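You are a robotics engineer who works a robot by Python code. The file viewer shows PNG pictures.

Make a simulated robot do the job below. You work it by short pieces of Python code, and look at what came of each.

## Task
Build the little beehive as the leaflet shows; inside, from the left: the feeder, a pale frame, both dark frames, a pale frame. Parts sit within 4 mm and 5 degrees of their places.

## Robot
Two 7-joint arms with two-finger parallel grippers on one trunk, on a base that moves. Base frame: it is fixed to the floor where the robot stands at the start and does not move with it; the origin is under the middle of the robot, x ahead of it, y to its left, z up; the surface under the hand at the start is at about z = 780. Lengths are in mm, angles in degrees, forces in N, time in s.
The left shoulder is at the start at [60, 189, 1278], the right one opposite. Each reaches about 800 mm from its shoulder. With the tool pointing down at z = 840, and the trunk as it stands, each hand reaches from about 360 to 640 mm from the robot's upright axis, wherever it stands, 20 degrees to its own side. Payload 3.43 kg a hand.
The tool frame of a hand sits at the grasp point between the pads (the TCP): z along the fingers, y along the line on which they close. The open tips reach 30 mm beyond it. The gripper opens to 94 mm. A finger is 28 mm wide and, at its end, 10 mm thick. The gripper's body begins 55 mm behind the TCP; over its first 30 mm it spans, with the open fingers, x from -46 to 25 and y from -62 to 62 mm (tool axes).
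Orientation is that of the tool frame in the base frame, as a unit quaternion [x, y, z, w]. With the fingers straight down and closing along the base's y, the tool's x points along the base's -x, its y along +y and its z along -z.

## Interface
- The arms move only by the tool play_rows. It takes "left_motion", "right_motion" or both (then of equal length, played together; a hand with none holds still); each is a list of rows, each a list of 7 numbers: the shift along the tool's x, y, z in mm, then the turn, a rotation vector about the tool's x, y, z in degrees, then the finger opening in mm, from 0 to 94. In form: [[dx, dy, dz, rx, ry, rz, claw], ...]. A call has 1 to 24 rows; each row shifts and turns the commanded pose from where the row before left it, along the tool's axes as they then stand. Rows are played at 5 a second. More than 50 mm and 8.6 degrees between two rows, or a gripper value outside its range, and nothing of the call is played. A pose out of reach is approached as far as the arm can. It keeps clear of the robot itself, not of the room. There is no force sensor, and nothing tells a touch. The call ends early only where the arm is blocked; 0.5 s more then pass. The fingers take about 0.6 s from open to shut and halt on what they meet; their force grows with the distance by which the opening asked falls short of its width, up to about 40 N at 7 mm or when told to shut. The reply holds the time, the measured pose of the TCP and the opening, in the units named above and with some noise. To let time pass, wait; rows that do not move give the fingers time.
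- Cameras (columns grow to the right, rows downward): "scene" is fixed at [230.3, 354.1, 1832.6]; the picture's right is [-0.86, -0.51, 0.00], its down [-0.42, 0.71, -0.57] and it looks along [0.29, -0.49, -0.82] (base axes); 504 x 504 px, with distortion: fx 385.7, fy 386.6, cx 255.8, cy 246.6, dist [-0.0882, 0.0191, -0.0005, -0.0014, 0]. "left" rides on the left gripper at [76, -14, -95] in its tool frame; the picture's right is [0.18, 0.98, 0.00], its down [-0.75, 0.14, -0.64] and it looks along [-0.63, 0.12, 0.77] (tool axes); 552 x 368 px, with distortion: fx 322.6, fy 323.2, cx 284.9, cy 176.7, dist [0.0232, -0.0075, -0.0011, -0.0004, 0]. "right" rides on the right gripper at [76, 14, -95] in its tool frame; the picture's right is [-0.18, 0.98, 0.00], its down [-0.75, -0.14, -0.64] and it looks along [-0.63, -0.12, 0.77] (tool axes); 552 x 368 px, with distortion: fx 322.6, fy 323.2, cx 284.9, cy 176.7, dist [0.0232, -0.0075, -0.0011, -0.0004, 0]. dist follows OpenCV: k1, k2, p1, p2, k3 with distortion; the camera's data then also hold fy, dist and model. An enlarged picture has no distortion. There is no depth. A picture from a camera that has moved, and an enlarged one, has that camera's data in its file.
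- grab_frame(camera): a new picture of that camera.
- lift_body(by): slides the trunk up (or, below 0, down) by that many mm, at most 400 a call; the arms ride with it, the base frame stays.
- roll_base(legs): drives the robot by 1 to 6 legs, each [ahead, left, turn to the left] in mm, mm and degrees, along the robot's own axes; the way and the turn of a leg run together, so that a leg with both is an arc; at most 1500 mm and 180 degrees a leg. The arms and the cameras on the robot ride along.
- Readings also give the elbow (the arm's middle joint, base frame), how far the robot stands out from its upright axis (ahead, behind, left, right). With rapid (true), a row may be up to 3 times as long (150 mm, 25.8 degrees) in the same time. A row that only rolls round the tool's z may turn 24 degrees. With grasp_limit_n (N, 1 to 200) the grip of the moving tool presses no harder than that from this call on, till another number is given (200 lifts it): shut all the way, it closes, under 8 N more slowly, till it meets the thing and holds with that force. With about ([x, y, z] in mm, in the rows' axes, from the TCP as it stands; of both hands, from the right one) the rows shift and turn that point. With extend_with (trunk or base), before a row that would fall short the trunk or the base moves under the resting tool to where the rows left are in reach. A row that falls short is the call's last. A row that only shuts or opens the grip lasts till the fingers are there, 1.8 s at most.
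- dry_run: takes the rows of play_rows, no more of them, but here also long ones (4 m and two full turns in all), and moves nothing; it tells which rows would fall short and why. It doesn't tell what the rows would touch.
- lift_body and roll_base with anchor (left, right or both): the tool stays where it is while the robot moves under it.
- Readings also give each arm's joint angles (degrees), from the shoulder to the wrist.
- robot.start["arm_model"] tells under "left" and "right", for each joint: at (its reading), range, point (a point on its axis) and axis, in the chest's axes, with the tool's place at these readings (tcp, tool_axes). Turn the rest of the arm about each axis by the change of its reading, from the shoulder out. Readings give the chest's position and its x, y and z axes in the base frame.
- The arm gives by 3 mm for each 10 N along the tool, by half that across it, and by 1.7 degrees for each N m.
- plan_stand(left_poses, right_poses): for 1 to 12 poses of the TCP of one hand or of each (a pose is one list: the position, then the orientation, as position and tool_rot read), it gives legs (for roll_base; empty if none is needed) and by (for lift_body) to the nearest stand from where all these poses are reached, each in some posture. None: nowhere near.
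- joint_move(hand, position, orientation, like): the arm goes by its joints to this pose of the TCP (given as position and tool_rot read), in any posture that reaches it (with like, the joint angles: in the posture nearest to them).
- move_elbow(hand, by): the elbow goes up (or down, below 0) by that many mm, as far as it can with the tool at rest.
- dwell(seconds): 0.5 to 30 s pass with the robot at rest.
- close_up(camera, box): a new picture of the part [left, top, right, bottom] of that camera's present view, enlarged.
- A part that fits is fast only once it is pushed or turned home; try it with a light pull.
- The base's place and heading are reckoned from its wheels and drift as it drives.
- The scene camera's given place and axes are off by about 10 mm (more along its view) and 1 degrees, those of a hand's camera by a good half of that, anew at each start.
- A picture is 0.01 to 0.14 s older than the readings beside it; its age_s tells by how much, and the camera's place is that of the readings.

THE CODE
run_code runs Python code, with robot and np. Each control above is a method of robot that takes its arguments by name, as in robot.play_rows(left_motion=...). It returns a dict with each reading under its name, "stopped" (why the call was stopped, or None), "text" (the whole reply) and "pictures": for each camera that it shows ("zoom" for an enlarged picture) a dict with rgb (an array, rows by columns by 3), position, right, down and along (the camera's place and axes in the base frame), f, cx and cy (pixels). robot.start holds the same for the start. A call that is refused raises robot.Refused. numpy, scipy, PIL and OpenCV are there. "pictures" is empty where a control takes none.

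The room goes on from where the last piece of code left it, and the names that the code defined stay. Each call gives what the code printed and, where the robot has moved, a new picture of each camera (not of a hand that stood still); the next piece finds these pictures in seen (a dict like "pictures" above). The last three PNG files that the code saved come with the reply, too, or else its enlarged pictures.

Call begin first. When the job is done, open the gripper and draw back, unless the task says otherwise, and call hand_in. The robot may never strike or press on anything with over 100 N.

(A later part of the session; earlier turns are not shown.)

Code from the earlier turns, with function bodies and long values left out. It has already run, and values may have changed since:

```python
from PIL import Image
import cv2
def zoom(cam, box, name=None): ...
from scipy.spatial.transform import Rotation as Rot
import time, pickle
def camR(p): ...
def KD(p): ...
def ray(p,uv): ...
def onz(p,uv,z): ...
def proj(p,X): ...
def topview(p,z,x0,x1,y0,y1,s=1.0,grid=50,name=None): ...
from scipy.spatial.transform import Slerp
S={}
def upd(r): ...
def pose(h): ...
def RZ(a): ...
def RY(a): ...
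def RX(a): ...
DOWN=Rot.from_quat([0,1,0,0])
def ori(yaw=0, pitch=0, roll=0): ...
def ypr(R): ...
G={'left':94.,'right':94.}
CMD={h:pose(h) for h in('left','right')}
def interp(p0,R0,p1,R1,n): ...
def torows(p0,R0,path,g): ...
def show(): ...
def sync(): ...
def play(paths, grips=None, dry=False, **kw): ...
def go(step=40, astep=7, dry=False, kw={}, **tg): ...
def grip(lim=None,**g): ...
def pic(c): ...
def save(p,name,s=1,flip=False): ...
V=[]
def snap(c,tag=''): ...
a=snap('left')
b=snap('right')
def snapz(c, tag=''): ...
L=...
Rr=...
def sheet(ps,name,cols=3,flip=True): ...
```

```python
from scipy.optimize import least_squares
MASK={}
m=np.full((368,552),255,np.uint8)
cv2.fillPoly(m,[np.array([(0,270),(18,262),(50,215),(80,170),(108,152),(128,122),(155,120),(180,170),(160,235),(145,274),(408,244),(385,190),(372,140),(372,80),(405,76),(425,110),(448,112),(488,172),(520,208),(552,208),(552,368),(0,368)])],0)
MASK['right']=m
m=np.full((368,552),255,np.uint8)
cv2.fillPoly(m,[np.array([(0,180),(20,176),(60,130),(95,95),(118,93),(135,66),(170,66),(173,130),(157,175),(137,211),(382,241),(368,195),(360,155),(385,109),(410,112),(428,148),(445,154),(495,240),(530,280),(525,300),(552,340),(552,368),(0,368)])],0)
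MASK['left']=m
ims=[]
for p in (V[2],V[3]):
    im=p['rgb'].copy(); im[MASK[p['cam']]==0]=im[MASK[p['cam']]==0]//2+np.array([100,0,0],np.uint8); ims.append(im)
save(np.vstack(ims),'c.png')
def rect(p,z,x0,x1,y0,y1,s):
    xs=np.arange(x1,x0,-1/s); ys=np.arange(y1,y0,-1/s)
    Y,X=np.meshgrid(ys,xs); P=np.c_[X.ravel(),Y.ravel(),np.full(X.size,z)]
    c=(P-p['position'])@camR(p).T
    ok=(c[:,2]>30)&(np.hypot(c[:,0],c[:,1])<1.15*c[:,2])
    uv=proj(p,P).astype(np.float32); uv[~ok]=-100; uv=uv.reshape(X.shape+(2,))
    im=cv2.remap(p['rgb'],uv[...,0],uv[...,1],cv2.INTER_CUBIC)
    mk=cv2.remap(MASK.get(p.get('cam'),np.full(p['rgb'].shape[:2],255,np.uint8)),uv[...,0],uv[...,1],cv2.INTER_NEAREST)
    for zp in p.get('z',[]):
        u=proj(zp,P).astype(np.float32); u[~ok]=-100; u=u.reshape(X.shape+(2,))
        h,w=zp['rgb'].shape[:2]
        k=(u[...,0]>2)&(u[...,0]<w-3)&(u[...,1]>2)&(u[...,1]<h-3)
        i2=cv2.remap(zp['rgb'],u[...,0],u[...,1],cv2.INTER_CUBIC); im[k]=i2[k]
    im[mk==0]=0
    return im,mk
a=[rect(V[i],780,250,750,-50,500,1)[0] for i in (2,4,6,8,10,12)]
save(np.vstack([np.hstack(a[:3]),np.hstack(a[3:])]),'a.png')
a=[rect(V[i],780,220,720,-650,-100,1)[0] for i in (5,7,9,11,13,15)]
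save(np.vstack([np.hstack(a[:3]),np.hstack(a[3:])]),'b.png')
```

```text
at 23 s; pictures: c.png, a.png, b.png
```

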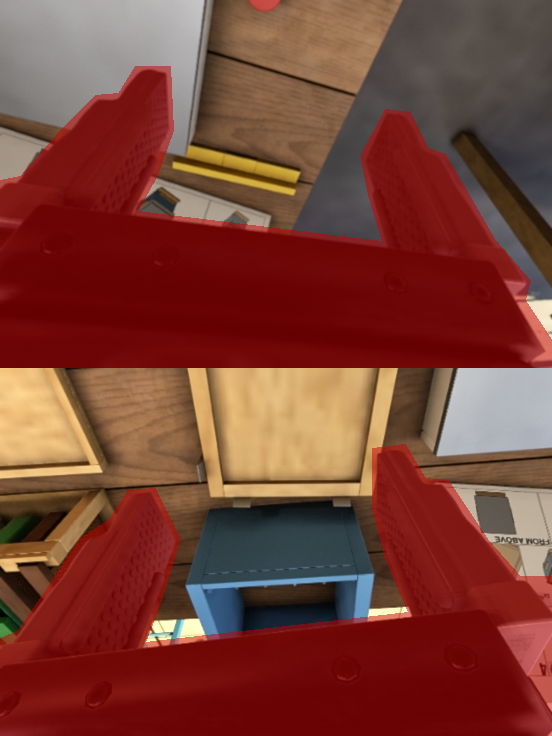

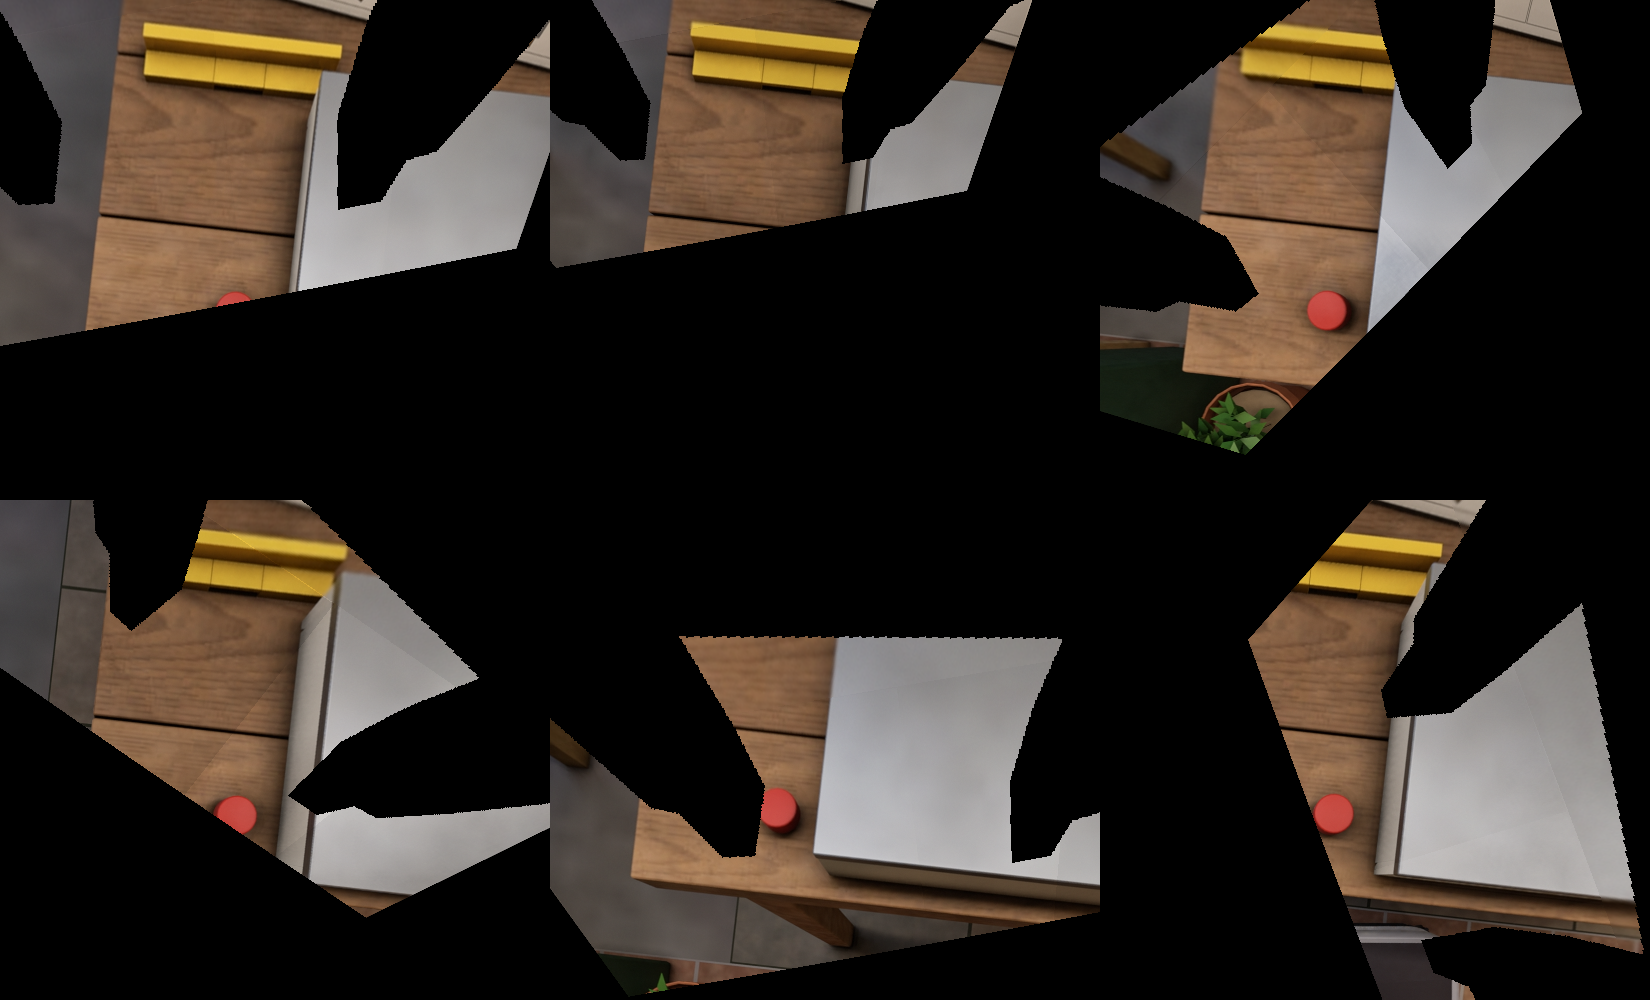

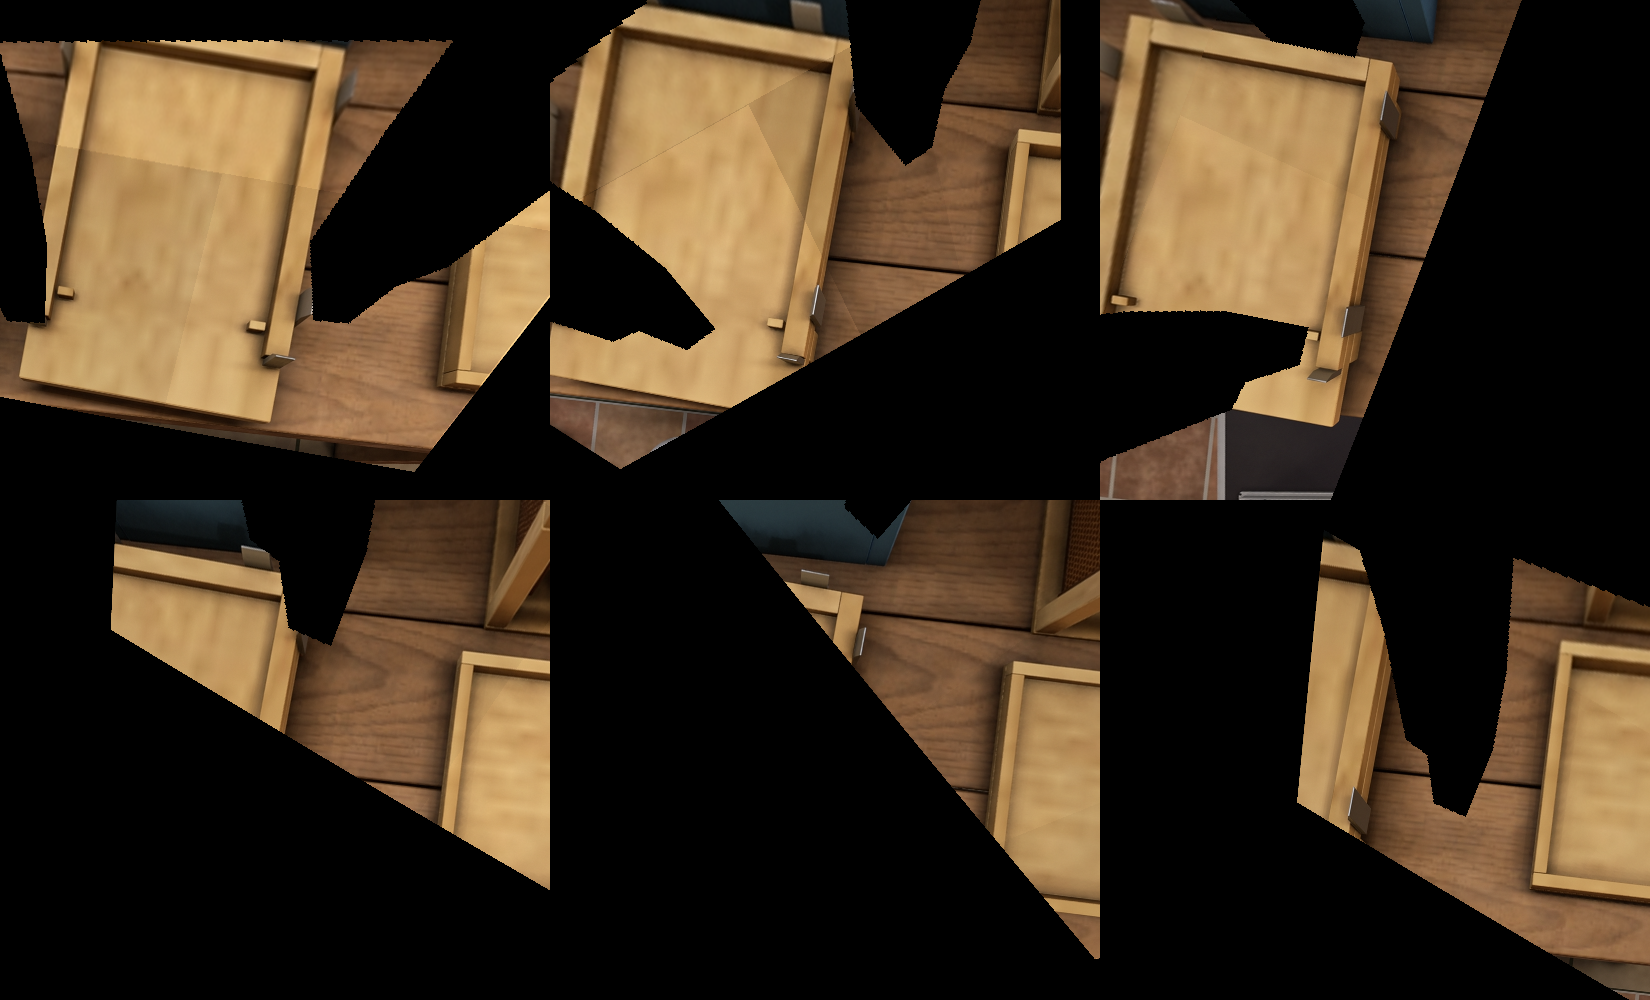

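```python
def lookpose(T,yaw,z,pitch=0,ang=25):
    R=ori(yaw,pitch)
    d=R.apply([-np.sin(np.radians(ang)),0,np.cos(np.radians(ang))])
    off=R.apply([76,0,-95])
    zc=z+off[2]
    c=np.array(T,float)-d*((T[2]-zc)/d[2])
    return c-off,R
def goto(tol=0.7,it=2,**tg):
    kw={k:tg.pop(k) for k in list(tg) if k not in('left','right')}
    r=go(**tg,**kw)
    return r
go(left=([430,300,1020],ori(-30)))
seqL=[(-100,1000,0),(-50,960,0),(0,940,0),(50,1000,0),(100,960,0),(140,1040,0),(0,1000,25)]
seqR=[(-110,1040,0),(-60,1020,0),(0,1020,0),(50,1080,0),(100,1030,0),(130,1100,0),(0,1040,25)]
for (a,z,pt),(b,z2,pt2) in zip(seqL,seqR):
    l=lookpose([530,350,780],a,z,pt); r=lookpose([480,-420,780],b,z2,pt2)
    d=go(left=l,right=r,dry=True)
    if 'every row' not in d['text']: continue
    sync(); go(left=l,right=r); upd(robot.dwell(seconds=0.5))
    snapz('left');snapz('right'); print(np.round(pose('left')[0]-l[0],1),np.round(pose('right')[0]-r[0],1),S['chest position'])
show()
sheet(V[16::2],'a.png',4);sheet(V[17::2],'b.png',4)
```

```text
every row is in reach
[-2.   0.7 -1.1] [-0.4  0.2 -3.2] [3.4, 0.9, 1294.1]
every row is in reach
[-0.1 -2.2 -0.3] [-0.2  0.9  0.6] [2.9, 0.7, 1294.1]
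every row is in reach
[ 0.4 -0.6  0. ] [-1.6 -1.4 -0.3] [2.8, 0.2, 1294.1]
every row is in reach
[ 0.3 -0.1  2. ] [1.3 1.  1.4] [2.4, -1.2, 1286.2]
every row is in reach
[ 0.6  0.4 -2.2] [-1.  -0.8 -1.5] [3.8, -1.0, 1279.4]
right hand would fall short: row 2, 3, 4, 5, 6 (row 2: joint 6 at its end (1 is at the shoulder); short by 10.0 mm and 3.0 degrees; no clear posture reaches the last pose from here; it does with the base 100.0 mm ahead and 0.0 to the left; it does with the tool turned by [-1.0, -15.0, 0.0] degrees about the base axes; with extend_with the robot looks for a place from which the rows are in reach)
every row is in reach
[-2.5  0.8  1.1] [-2.  -0.2  0.3] [-0.1, -0.2, 1283.1]
left [ 310.   350.8 1001.1] [ 0.05 25.07 -0.25] g 93.9 j [44.8, -8.3, 84.2, 92.0, -71.0, -18.4, 28.2] err [-2.5  0.8  1.1]
right [ 212.8 -420.2 1040.3] [ 0.34 24.96  0.04] g 94.1 j [74.0, -3.4, 66.2, 104.5, 77.5, 24.7, -149.1] err [-2.  -0.2  0.3]
t 45.8 base [-1.0, -0.5, 0.0] chest [-0.1, -0.2, 1283.1]
at 46 s; pictures: scene, right, left
```

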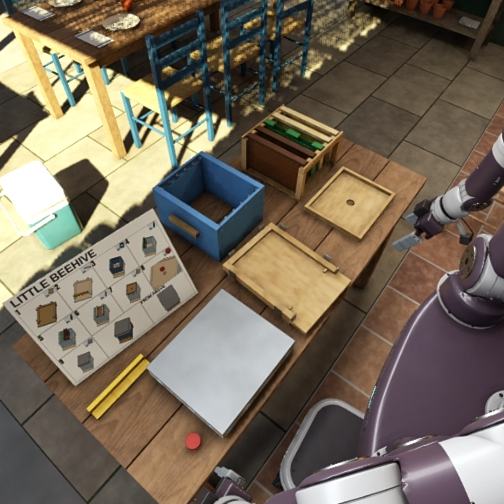

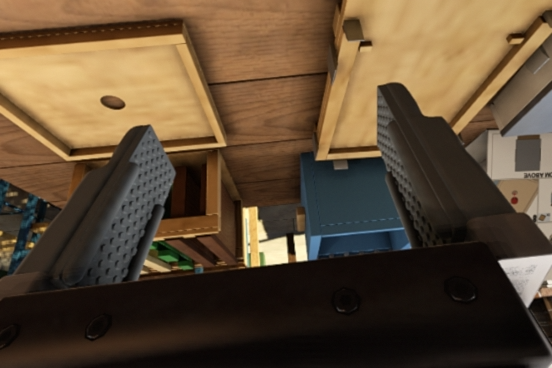

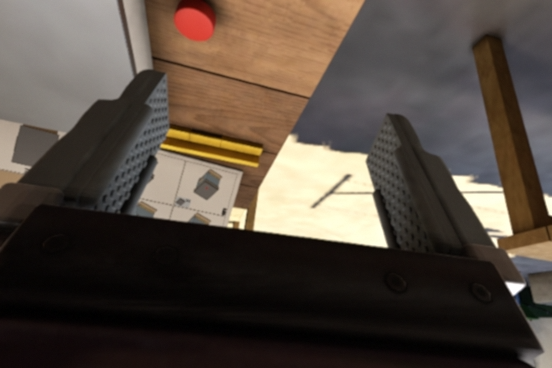

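```python
def snapscene(tag='',reg=(60,90,440,504),sz=100):
    p=snap('scene',tag); p['z']=[]
    for x in range(reg[0],reg[2]-10,sz-12):
        for y in range(reg[1],reg[3]-10,sz-12):
            x0=min(x,504-sz); y0=min(y,504-sz)
            p['z'].append(zoom('scene',[x0,y0,x0+sz,y0+sz]))
    return p
SC0=snapscene('clear')
X0,X1,Y0,Y1=230,800,-850,500
RE={}
def prep(p):
    im,mk=rect(p,780,X0,X1,Y0,Y1,1)
    f=im.astype(np.float32)
    hsv=cv2.cvtColor(cv2.GaussianBlur(im,(0,0),2),cv2.COLOR_RGB2HSV)
    wood=(hsv[...,0]>=6)&(hsv[...,0]<=15)&(hsv[...,1]>70)&(hsv[...,1]<175)&(mk>0)
    wood=cv2.morphologyEx(wood.astype(np.uint8),cv2.MORPH_CLOSE,np.ones((9,9),np.uint8))
    g=np.log(f.mean(2)+10)
    hp=cv2.GaussianBlur(g,(0,0),1.2)-cv2.GaussianBlur(g,(0,0),5)
    return im,cv2.erode(wood*(mk>0),np.ones((9,9),np.uint8)),np.clip(hp,-0.06,0.06)
a=[prep(V[i]) for i in (len(V)-1,21,18)]
save(np.vstack([np.hstack([x[0]*(0.5+0.5*x[1][...,None])]) for x in a]).astype(np.uint8),'a.png')
save(np.vstack([np.clip(128+x[2]*2000,0,255) for x in a]).astype(np.uint8),'b.png')
```

```text
at 46 s; pictures: a.png, b.png
```

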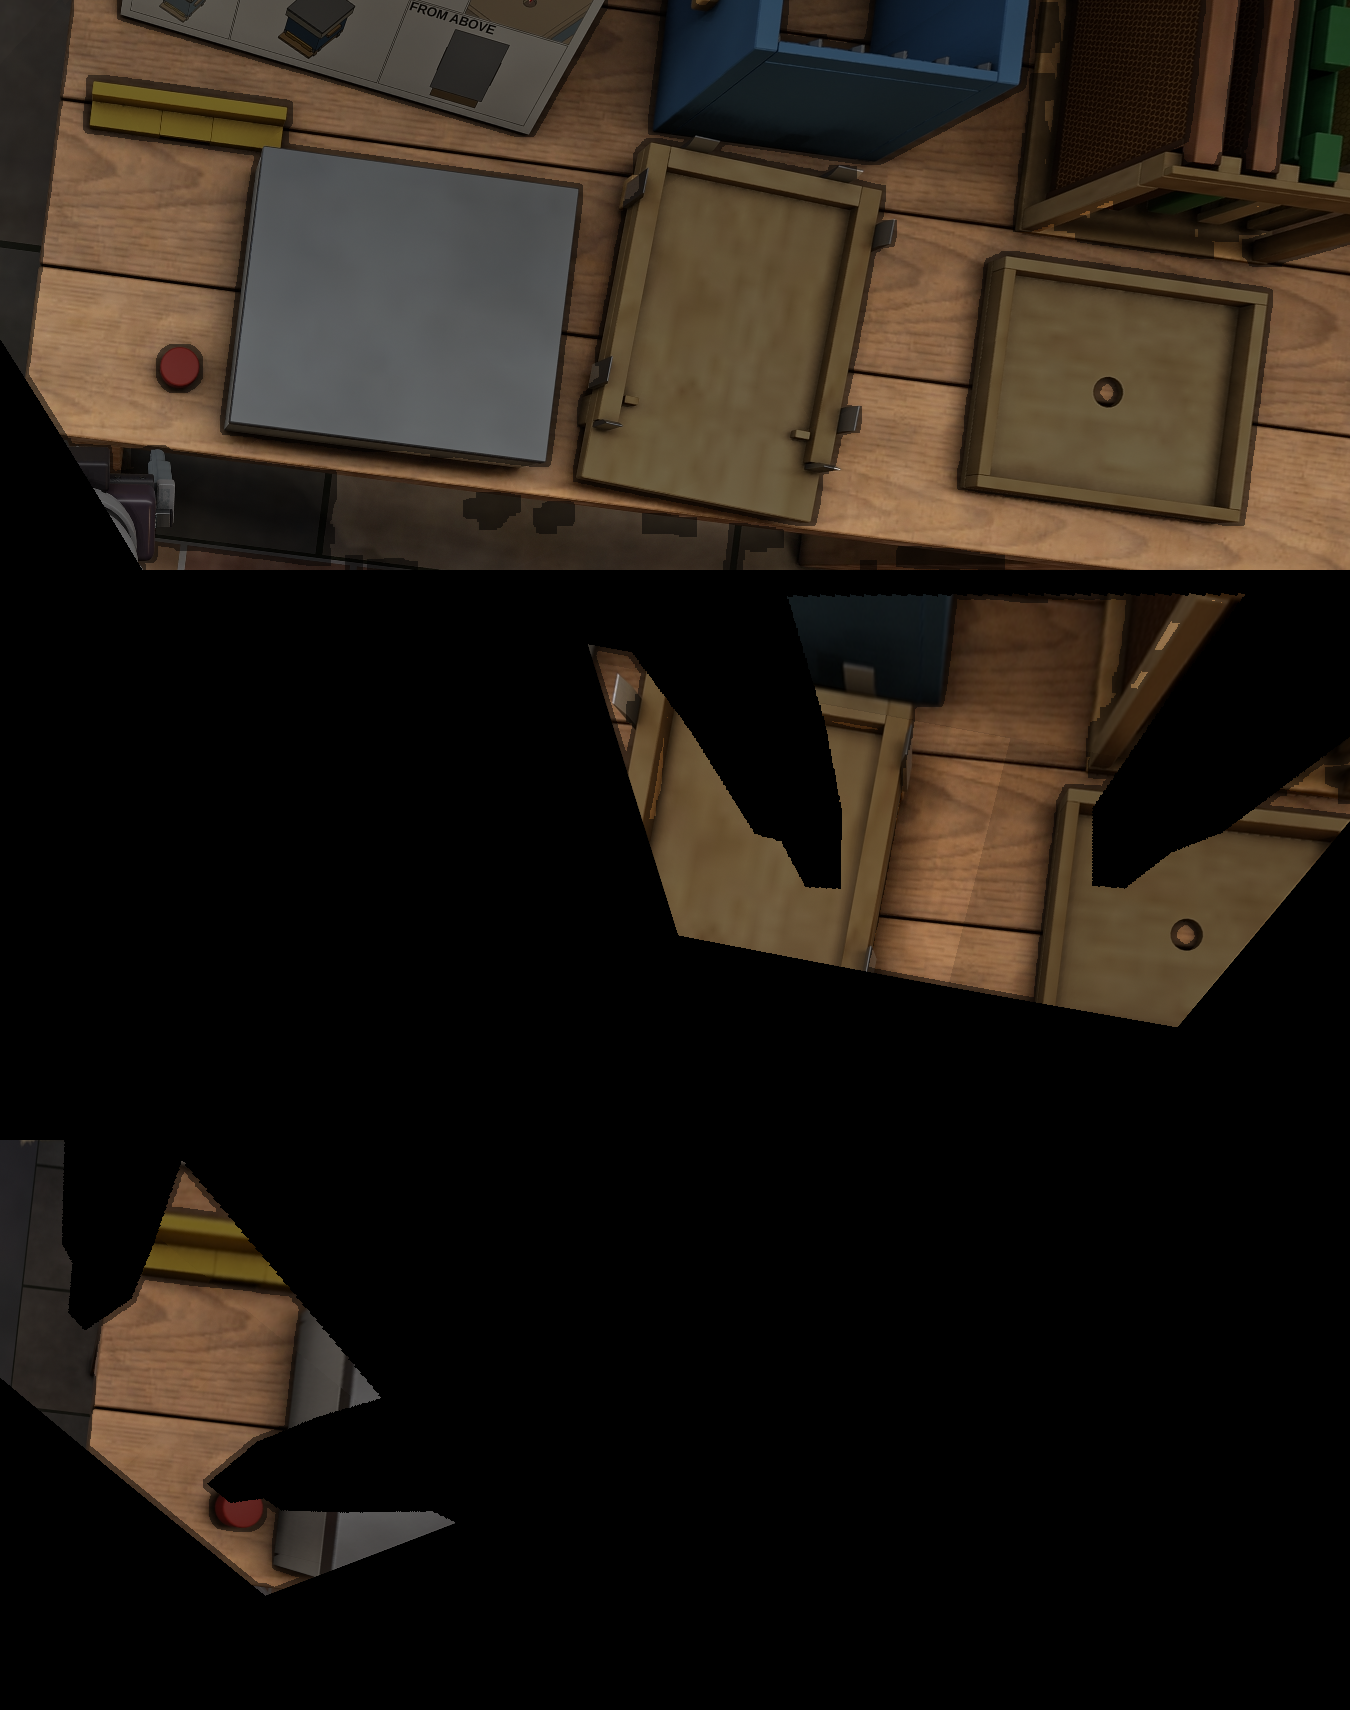

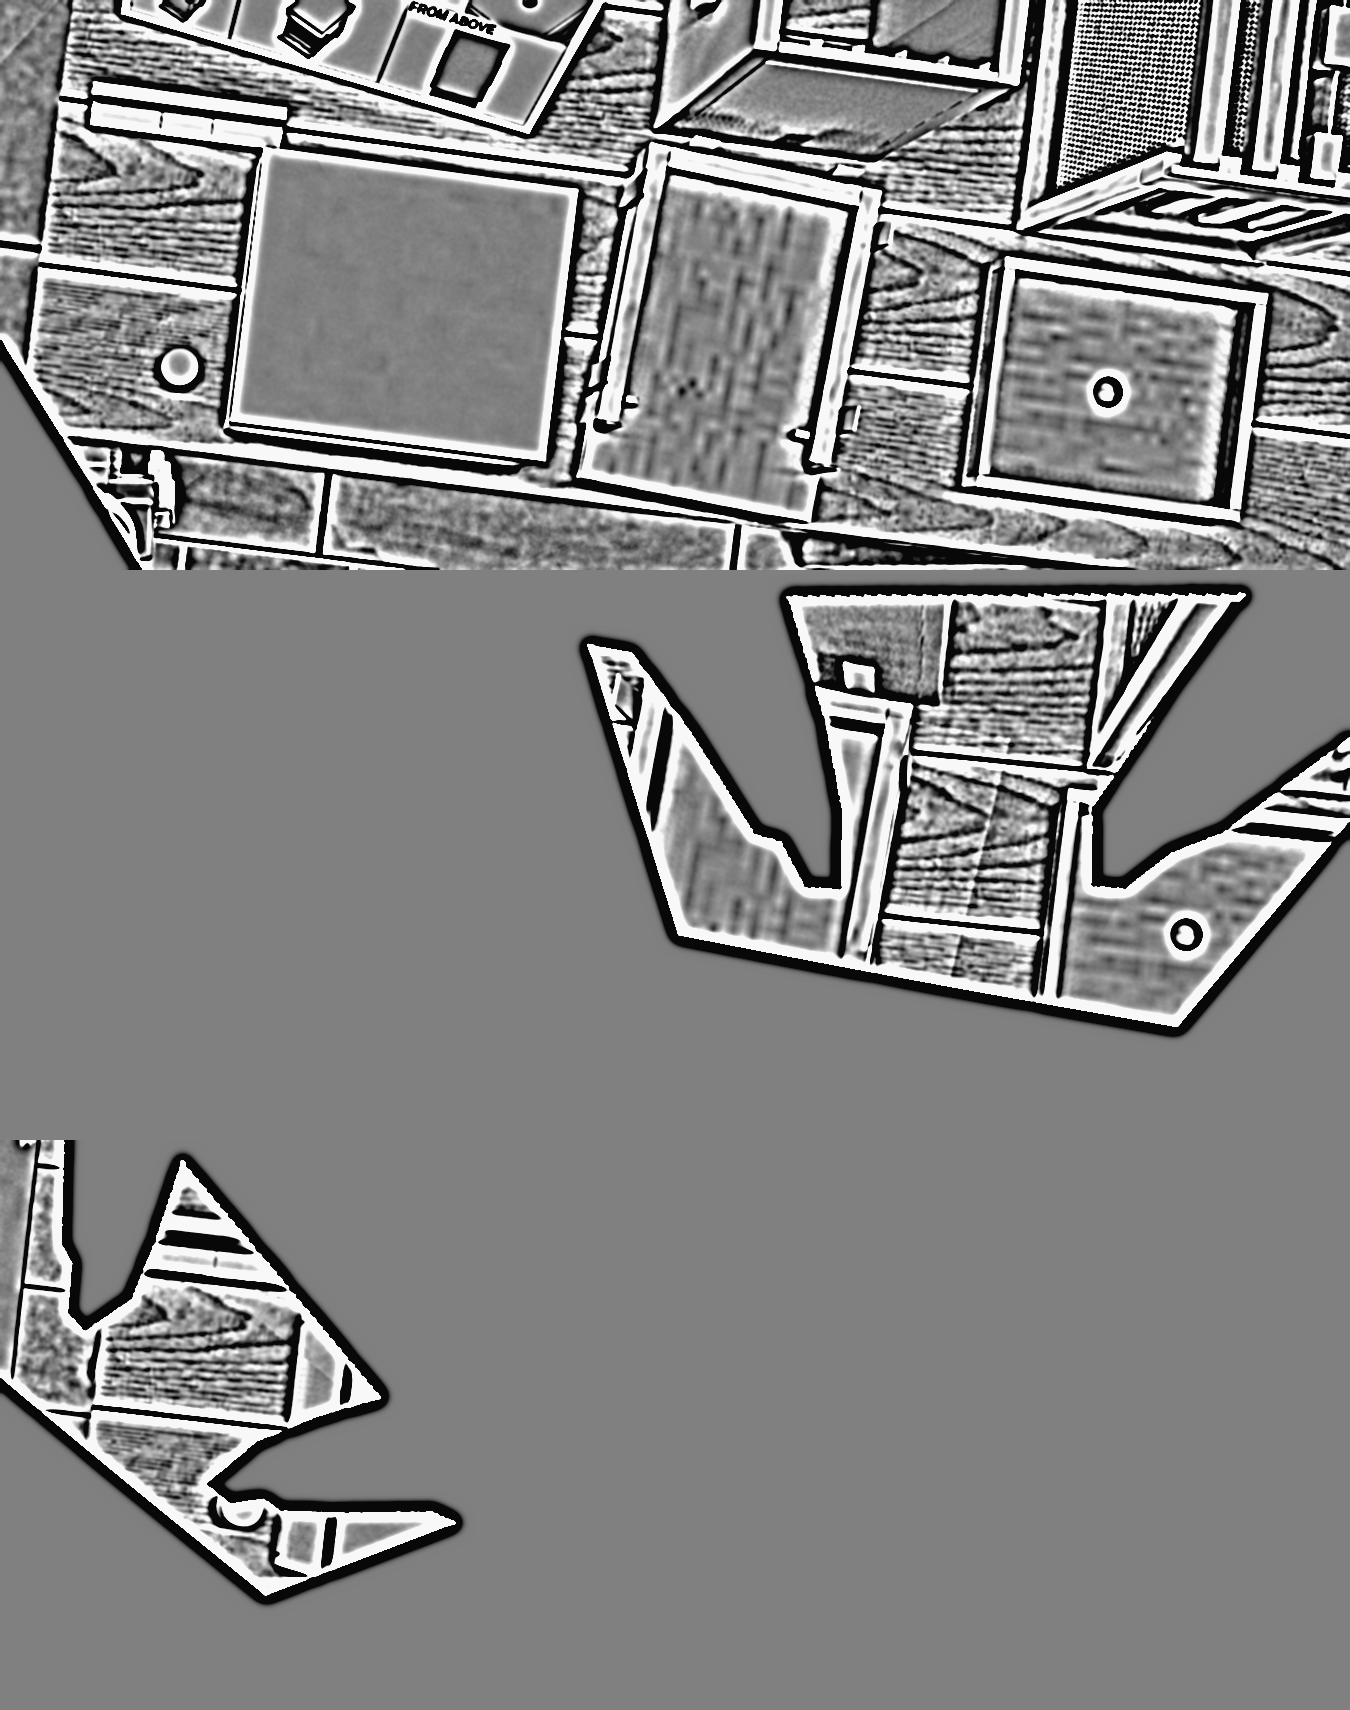

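```python
CAL={'left':np.zeros(6),'right':np.zeros(6),'scene':np.zeros(6)}
def corr(p,cal=None,cam=None):
    cam=cam or p['cam']
    c=(CAL if cal is None else cal)[cam]
    R=camR(p)
    R2=Rot.from_rotvec(c[3:],degrees=True).as_matrix()@R
    q=dict(p); q['position']=np.array(p['position'])+c[:3]@R
    q['right'],q['down'],q['along']=R2
    if 'z' in p: q['z']=[corr(z,cal,cam) for z in p['z']]
    return q
ZT=780.
def prep(p):
    im,mk=rect(p,ZT,X0,X1,Y0,Y1,1)
    f=im.astype(np.float32)
    hsv=cv2.cvtColor(cv2.GaussianBlur(im,(0,0),2),cv2.COLOR_RGB2HSV)
    wood=(hsv[...,0]>=6)&(hsv[...,0]<=15)&(hsv[...,1]>70)&(hsv[...,1]<175)&(mk>0)
    wood=cv2.morphologyEx(wood.astype(np.uint8),cv2.MORPH_CLOSE,np.ones((9,9),np.uint8))
    g=np.log(f.mean(2)+10)
    hp=cv2.GaussianBlur(g,(0,0),1.2)-cv2.GaussianBlur(g,(0,0),4)
    return im,cv2.erode(wood*(mk>0),np.ones((11,11),np.uint8)),np.clip(hp,-0.05,0.05)
def match(views,sr,hw=20,thr=0.6):
    sc=corr(SC0); _,ms,hs=prep(sc)
    pts=[(r,c) for r in range(hw,hs.shape[0]-hw,20) for c in range(hw,hs.shape[1]-hw,20) if ms[r-hw:r+hw+1,c-hw:c+hw+1].min()>0]
    obs=[]
    for i in views:
        q=corr(V[i]); _,mv,hv=prep(q); n=0
        ok=cv2.erode(mv,np.ones((2*hw+1,2*hw+1),np.uint8))
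        for r,c in pts:
            r0,r1,c0,c1=max(0,r-hw-sr),r+hw+sr+1,max(0,c-hw-sr),c+hw+sr+1
            if not ok[r0:r1,c0:c1].any(): continue
            res=cv2.matchTemplate(hv[r0:r1,c0:c1],hs[r-hw:r+hw+1,c-hw:c+hw+1],cv2.TM_CCOEFF_NORMED)
            a,b=np.unravel_index(res.argmax(),res.shape)
            if res[a,b]<thr or a in(0,res.shape[0]-1) or b in (0,res.shape[1]-1) or not ok[r0+a+hw,c0+b+hw]: continue
            da=0.5*(res[a-1,b]-res[a+1,b])/(res[a-1,b]-2*res[a,b]+res[a+1,b]); db=0.5*(res[a,b-1]-res[a,b+1])/(res[a,b-1]-2*res[a,b]+res[a,b+1])
            Ps=[X1-r,Y1-c,ZT]; Pv=[X1-(r0+a+da+hw),Y1-(c0+b+db+hw),ZT]
            obs.append((i,proj(sc,Ps)[0],proj(q,Pv)[0],res[a,b])); n+=1
        print(i,V[i]['cam'],n,end='; ')
    return obs
def solve(obs,fs=2.0):
    ids=sorted(set(o[0] for o in obs))
    O={i:(np.array([o[1] for o in obs if o[0]==i]),np.array([o[2] for o in obs if o[0]==i])) for i in ids}
    lite=lambda p:{k:v for k,v in p.items() if k!='z'}
    def f(x,full=False):
        cal={'left':x[:6],'right':x[6:12],'scene':x[12:18]}; z=x[18]
        sc=corr(lite(SC0),cal); out=[]
        for i in ids:
            out.append((onz(sc,O[i][0],z)-onz(corr(lite(V[i]),cal),O[i][1],z))[:,:2])
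        if full: return dict(zip(ids,out))
        pr=np.r_[x[:3]/6,x[3:6]/0.7,x[6:9]/6,x[9:12]/0.7,x[12:15]/15,x[15:18]/1.5]
        return np.r_[np.concatenate([o*np.array([1,0.6])/max(1,np.sqrt(len(o)/8)) for o in out]).ravel(),pr*0.5]
    s=least_squares(f,np.r_[CAL['left'],CAL['right'],CAL['scene'],ZT],loss='soft_l1',f_scale=fs)
    s=least_squares(f,s.x,loss='cauchy',f_scale=fs/2)
    for i,o in f(s.x,True).items(): print(i,V[i]['cam'],len(o),np.round(np.median(o,0),1),np.round(np.median(abs(o),0),1))
    return s.x
views=[i for i in range(len(V)) if V[i]['cam']!='scene']
t=time.time(); obs=match(views,55,thr=0.62); x=solve(obs); print(np.round(x,2),time.time()-t)
```

```text
0 left 14; 1 right 5; 2 left 17; 3 right 4; 4 left 18; 5 right 1; 6 left 3; 7 right 7; 8 left 43; 9 right 9; 10 left 1; 11 right 6; 12 left 22; 13 right 4; 14 left 2; 15 right 1; 16 left 61; 17 right 31; 18 left 44; 19 right 6; 20 left 18; 21 right 18; 22 left 10; 23 right 16; 24 left 20; 25 right 13; 26 left 19; 27 right 19; 0 left 14 [1.2 0.5] [1.2 0.7]
1 right 5 [ -0.2 -33.6] [ 2.6 33.6]
2 left 17 [-0.2  0.4] [0.2 0.9]
3 right 4 [ -0.3 -44.4] [ 1.5 44.4]
4 left 18 [-0.2 -0. ] [0.2 0.2]
5 right 1 [   6.7 -101.3] [  6.7 101.3]
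6 left 3 [ 0.7 -4.2] [0.7 4.2]
7 right 7 [  3.2 -36.9] [ 3.2 36.9]
8 left 43 [-0.5 -0.8] [0.5 0.8]
9 right 9 [ -3.1 -55.6] [ 3.1 55.6]
10 left 1 [ 2.2 -5. ] [2.2 5. ]
11 right 6 [ -1.4 -28.5] [ 4.3 28.5]
12 left 22 [0.5 0.2] [0.5 0.4]
13 right 4 [  0.6 -15. ] [ 1.5 15. ]
14 left 2 [  0.  -17.7] [ 1.5 17.7]
15 right 1 [  5.1 -59.9] [ 5.1 59.9]
16 left 61 [-0.6  0.7] [0.7 0.7]
17 right 31 [0.1 3.3] [0.6 3.3]
18 left 44 [0.2 1.3] [0.3 1.4]
19 right 6 [ 5.4 -7.7] [5.4 7.7]
20 left 18 [ 0.5 -3.7] [0.8 3.7]
21 right 18 [  1.4 -40.7] [ 2.1 40.7]
22 left 10 [ -7.8 -67.4] [ 7.8 67.4]
23 right 16 [ -2.2 -39.1] [ 3.5 39.1]
24 left 20 [-0.7 -1.8] [0.7 1.8]
25 right 13 [ -6.2 -22.1] [ 6.2 23.9]
26 left 19 [-0.2  0.7] [0.2 0.9]
27 right 19 [  0.9 -43.5] [ 0.9 43.5]
[ 2.7800e+00  4.4100e+00 -2.1800e+00  0.0000e+00 -3.0000e-01  3.7000e-01
  5.1000e-01 -1.6740e+01  8.2900e+00  7.9000e-01 -9.7000e-01 -1.6800e+00
  1.3440e+01 -3.9360e+01  4.2530e+01  1.0000e-01  4.2000e-01  1.3400e+00
  7.7803e+02] 207.43054032325745
at 46 s; pictures: none, as the robot has not moved
```

```python
def proj(p,X):
    K,d=KD(p)
    X=np.asarray(X,float).reshape(-1,3)
    c=(X-np.array(p['position']))@camR(p).T
    x=c[:,0]/c[:,2]; y=c[:,1]/c[:,2]
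    if d.any():
        r2=x*x+y*y; k=1+d[0]*r2+d[1]*r2*r2
        x,y=x*k+2*d[2]*x*y+d[3]*(r2+2*x*x), y*k+d[2]*(r2+2*y*y)+2*d[3]*x*y
    return np.c_[x*K[0,0]+K[0,2],y*K[1,1]+K[1,2]]
# rough guess from hand-picked pairs (scene map -> hand map)
A=np.array([[408,-598,790],[434,321,795],[717,408,780],[534,458,780],[429,-352,780]],float)
sc=V[-1]
uvs=proj(SC0,[[408,-607,780],[434,321,780],[717,408,780],[534,458,780]])
tgt=np.array([[434,-672,790],[442,268,795],[715,356,800],[535,400,780]])
def f(c):
    q=corr({k:v for k,v in SC0.items() if k!='z'},{'scene':c})
    return np.r_[(proj(q,tgt)-uvs).ravel(),c[:3]/15,c[3:]/1.5]
s=least_squares(f,np.zeros(6)); print(np.round(s.x,2),np.round(s.fun,1))
CAL['scene']=s.x
t=time.time(); obs=match(views,25,thr=0.6); x=solve(obs); print(np.round(x,2),time.time()-t)
```

```text
[ 9.16 -7.67 23.15 -1.98 -0.09  1.  ] [-0.1  0.3 -0.9 -0.  -1.  -0.4  2.   0.1  0.6 -0.5  1.5 -1.3 -0.1  0.7]
0 left 61; 1 right 20; 2 left 60; 3 right 19; 4 left 32; 5 right 21; 6 left 47; 7 right 23; 8 left 43; 9 right 0; 10 left 10; 11 right 34; 12 left 23; 13 right 29; 14 left 10; 15 right 22; 16 left 56; 17 right 43; 18 left 46; 19 right 49; 20 left 33; 21 right 45; 22 left 36; 23 right 28; 24 left 25; 25 right 24; 26 left 58; 27 right 52; 0 left 61 [0.8 0.9] [0.8 0.9]
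1 right 20 [-0.6 -0.2] [0.6 0.2]
2 left 60 [-0.6  0.6] [0.6 0.7]
3 right 19 [-0.7 -0.4] [0.7 0.4]
4 left 32 [-0.5 -0.8] [0.5 0.8]
5 right 21 [ 1.3 -0.5] [1.3 0.5]
6 left 47 [-0.1 -1.3] [0.1 1.4]
7 right 23 [-0.1  0. ] [0.1 0.3]
8 left 43 [-0.8 -0.9] [0.8 0.9]
10 left 10 [ 1.  -1.5] [1.  1.5]
11 right 34 [-0. -0.] [0.1 0.2]
12 left 23 [0.3 0.9] [0.3 0.9]
13 right 29 [ 0. -1.] [0.2 1. ]
14 left 10 [-0.2 -0.2] [0.3 0.7]
15 right 22 [0.6 0.3] [0.6 0.3]
16 left 56 [-0.4  0.4] [0.5 0.5]
17 right 43 [0.2 0.3] [0.3 0.3]
18 left 46 [0.2 1. ] [0.2 1. ]
19 right 49 [0.  0.3] [0.1 0.4]
20 left 33 [0.6 0.1] [0.6 0.3]
21 right 45 [-0.9 -1. ] [0.9 1.1]
22 left 36 [0.5 1.3] [0.5 1.5]
23 right 28 [-0.3  0.7] [0.3 0.7]
24 left 25 [-0.4 -1.1] [0.4 1.1]
25 right 24 [0.2 0.3] [0.2 0.5]
26 left 58 [-0.2  1. ] [0.3 1.1]
27 right 52 [ 0.4 -0.3] [0.4 0.4]
[ 4.5200e+00  4.7100e+00 -2.4800e+00  4.0000e-02  9.0000e-02  1.7000e-01
  7.3000e+00 -4.1700e+00  4.2000e+00  2.3000e-01 -5.1000e-01 -2.5000e-01
  9.3200e+00 -1.1360e+01  2.9420e+01 -1.5000e+00  1.0000e-02  1.0800e+00
  7.7868e+02] 36.8340106010437
at 46 s; pictures: none, as the robot has not moved
```

```python
CAL={'left':x[:6].copy(),'right':x[6:12].copy(),'scene':x[12:18].copy()}; ZT=x[18]
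np.set_printoptions(suppress=True,precision=2,linewidth=160)
def lite(p): return {k:v for k,v in p.items() if k!='z'}
def tri(*ob,flip=True):
    A=np.zeros((3,3));b=np.zeros(3);L=[]
    for i,u,v in ob:
        p=corr(lite(V[i])) if isinstance(i,int) else i
        if flip and p['cam']!='scene': u,v=551-u,367-v
        o,d=ray(p,[(u,v)]); d=d[0]; M=np.eye(3)-np.outer(d,d); A+=M;b+=M@o;L.append((o,M))
    X=np.linalg.solve(A,b)
    return X,np.array([np.linalg.norm(M@(X-o)) for o,M in L])
print('floor back right rim',tri((5,352,104),(7,385,170),(9,408,260)))
print('floor front right',tri((5,397,342),(9,92,339)))
print('floor front left',tri((5,158,342),(7,41,250)))
print('floor back left rim',tri((5,193,104),(7,250,106)))
print('cover back left',tri((11,264,252),(13,307,270),(15,197,149)))
print('cover front left',tri((15,268,310),(5,521,279)))
print('cover back right',tri((15,368,96),(13,446,185)))
print('roof front left',tri((10,215,265),(12,311,301),(14,48,307)))
print('roof front right',tri((10,535,358),(14,385,234)))
sc=corr(SC0)
im,_=rect(sc,ZT+40,250,800,-500,320,1.5); save(im,'a.png')
im,_=rect(sc,ZT+160,520,1000,-950,-150,1.5); save(im,'b.png')
sheet([V[i] for i in (17,19,21,23,25,27)],'c.png')
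```

```text
floor back right rim (array([ 606.53, -397.31,  837.41]), array([4.  , 5.77, 9.71]))
floor front right (array([ 297.6 , -342.16,  809.83]), array([0.99, 0.99]))
floor front left (array([ 338.74, -118.86,  810.97]), array([1.27, 1.27]))
floor back left rim (array([ 676.7 , -169.53,  803.71]), array([3.69, 3.69]))
cover back left (array([ 561.75, -546.3 ,  795.58]), array([2.71, 1.32, 1.81]))
cover front left (array([ 339.16, -524.72,  779.56]), array([0.94, 0.94]))
cover back right (array([ 471.3 , -740.25,  868.06]), array([0.21, 0.21]))
roof front left (array([379.02, 224.18, 838.52]), array([0.11, 0.73, 0.7 ]))
roof front right (array([344.91, -65.53, 848.1 ]), array([0.17, 0.17]))
at 46 s; pictures: a.png, b.png, c.png
```

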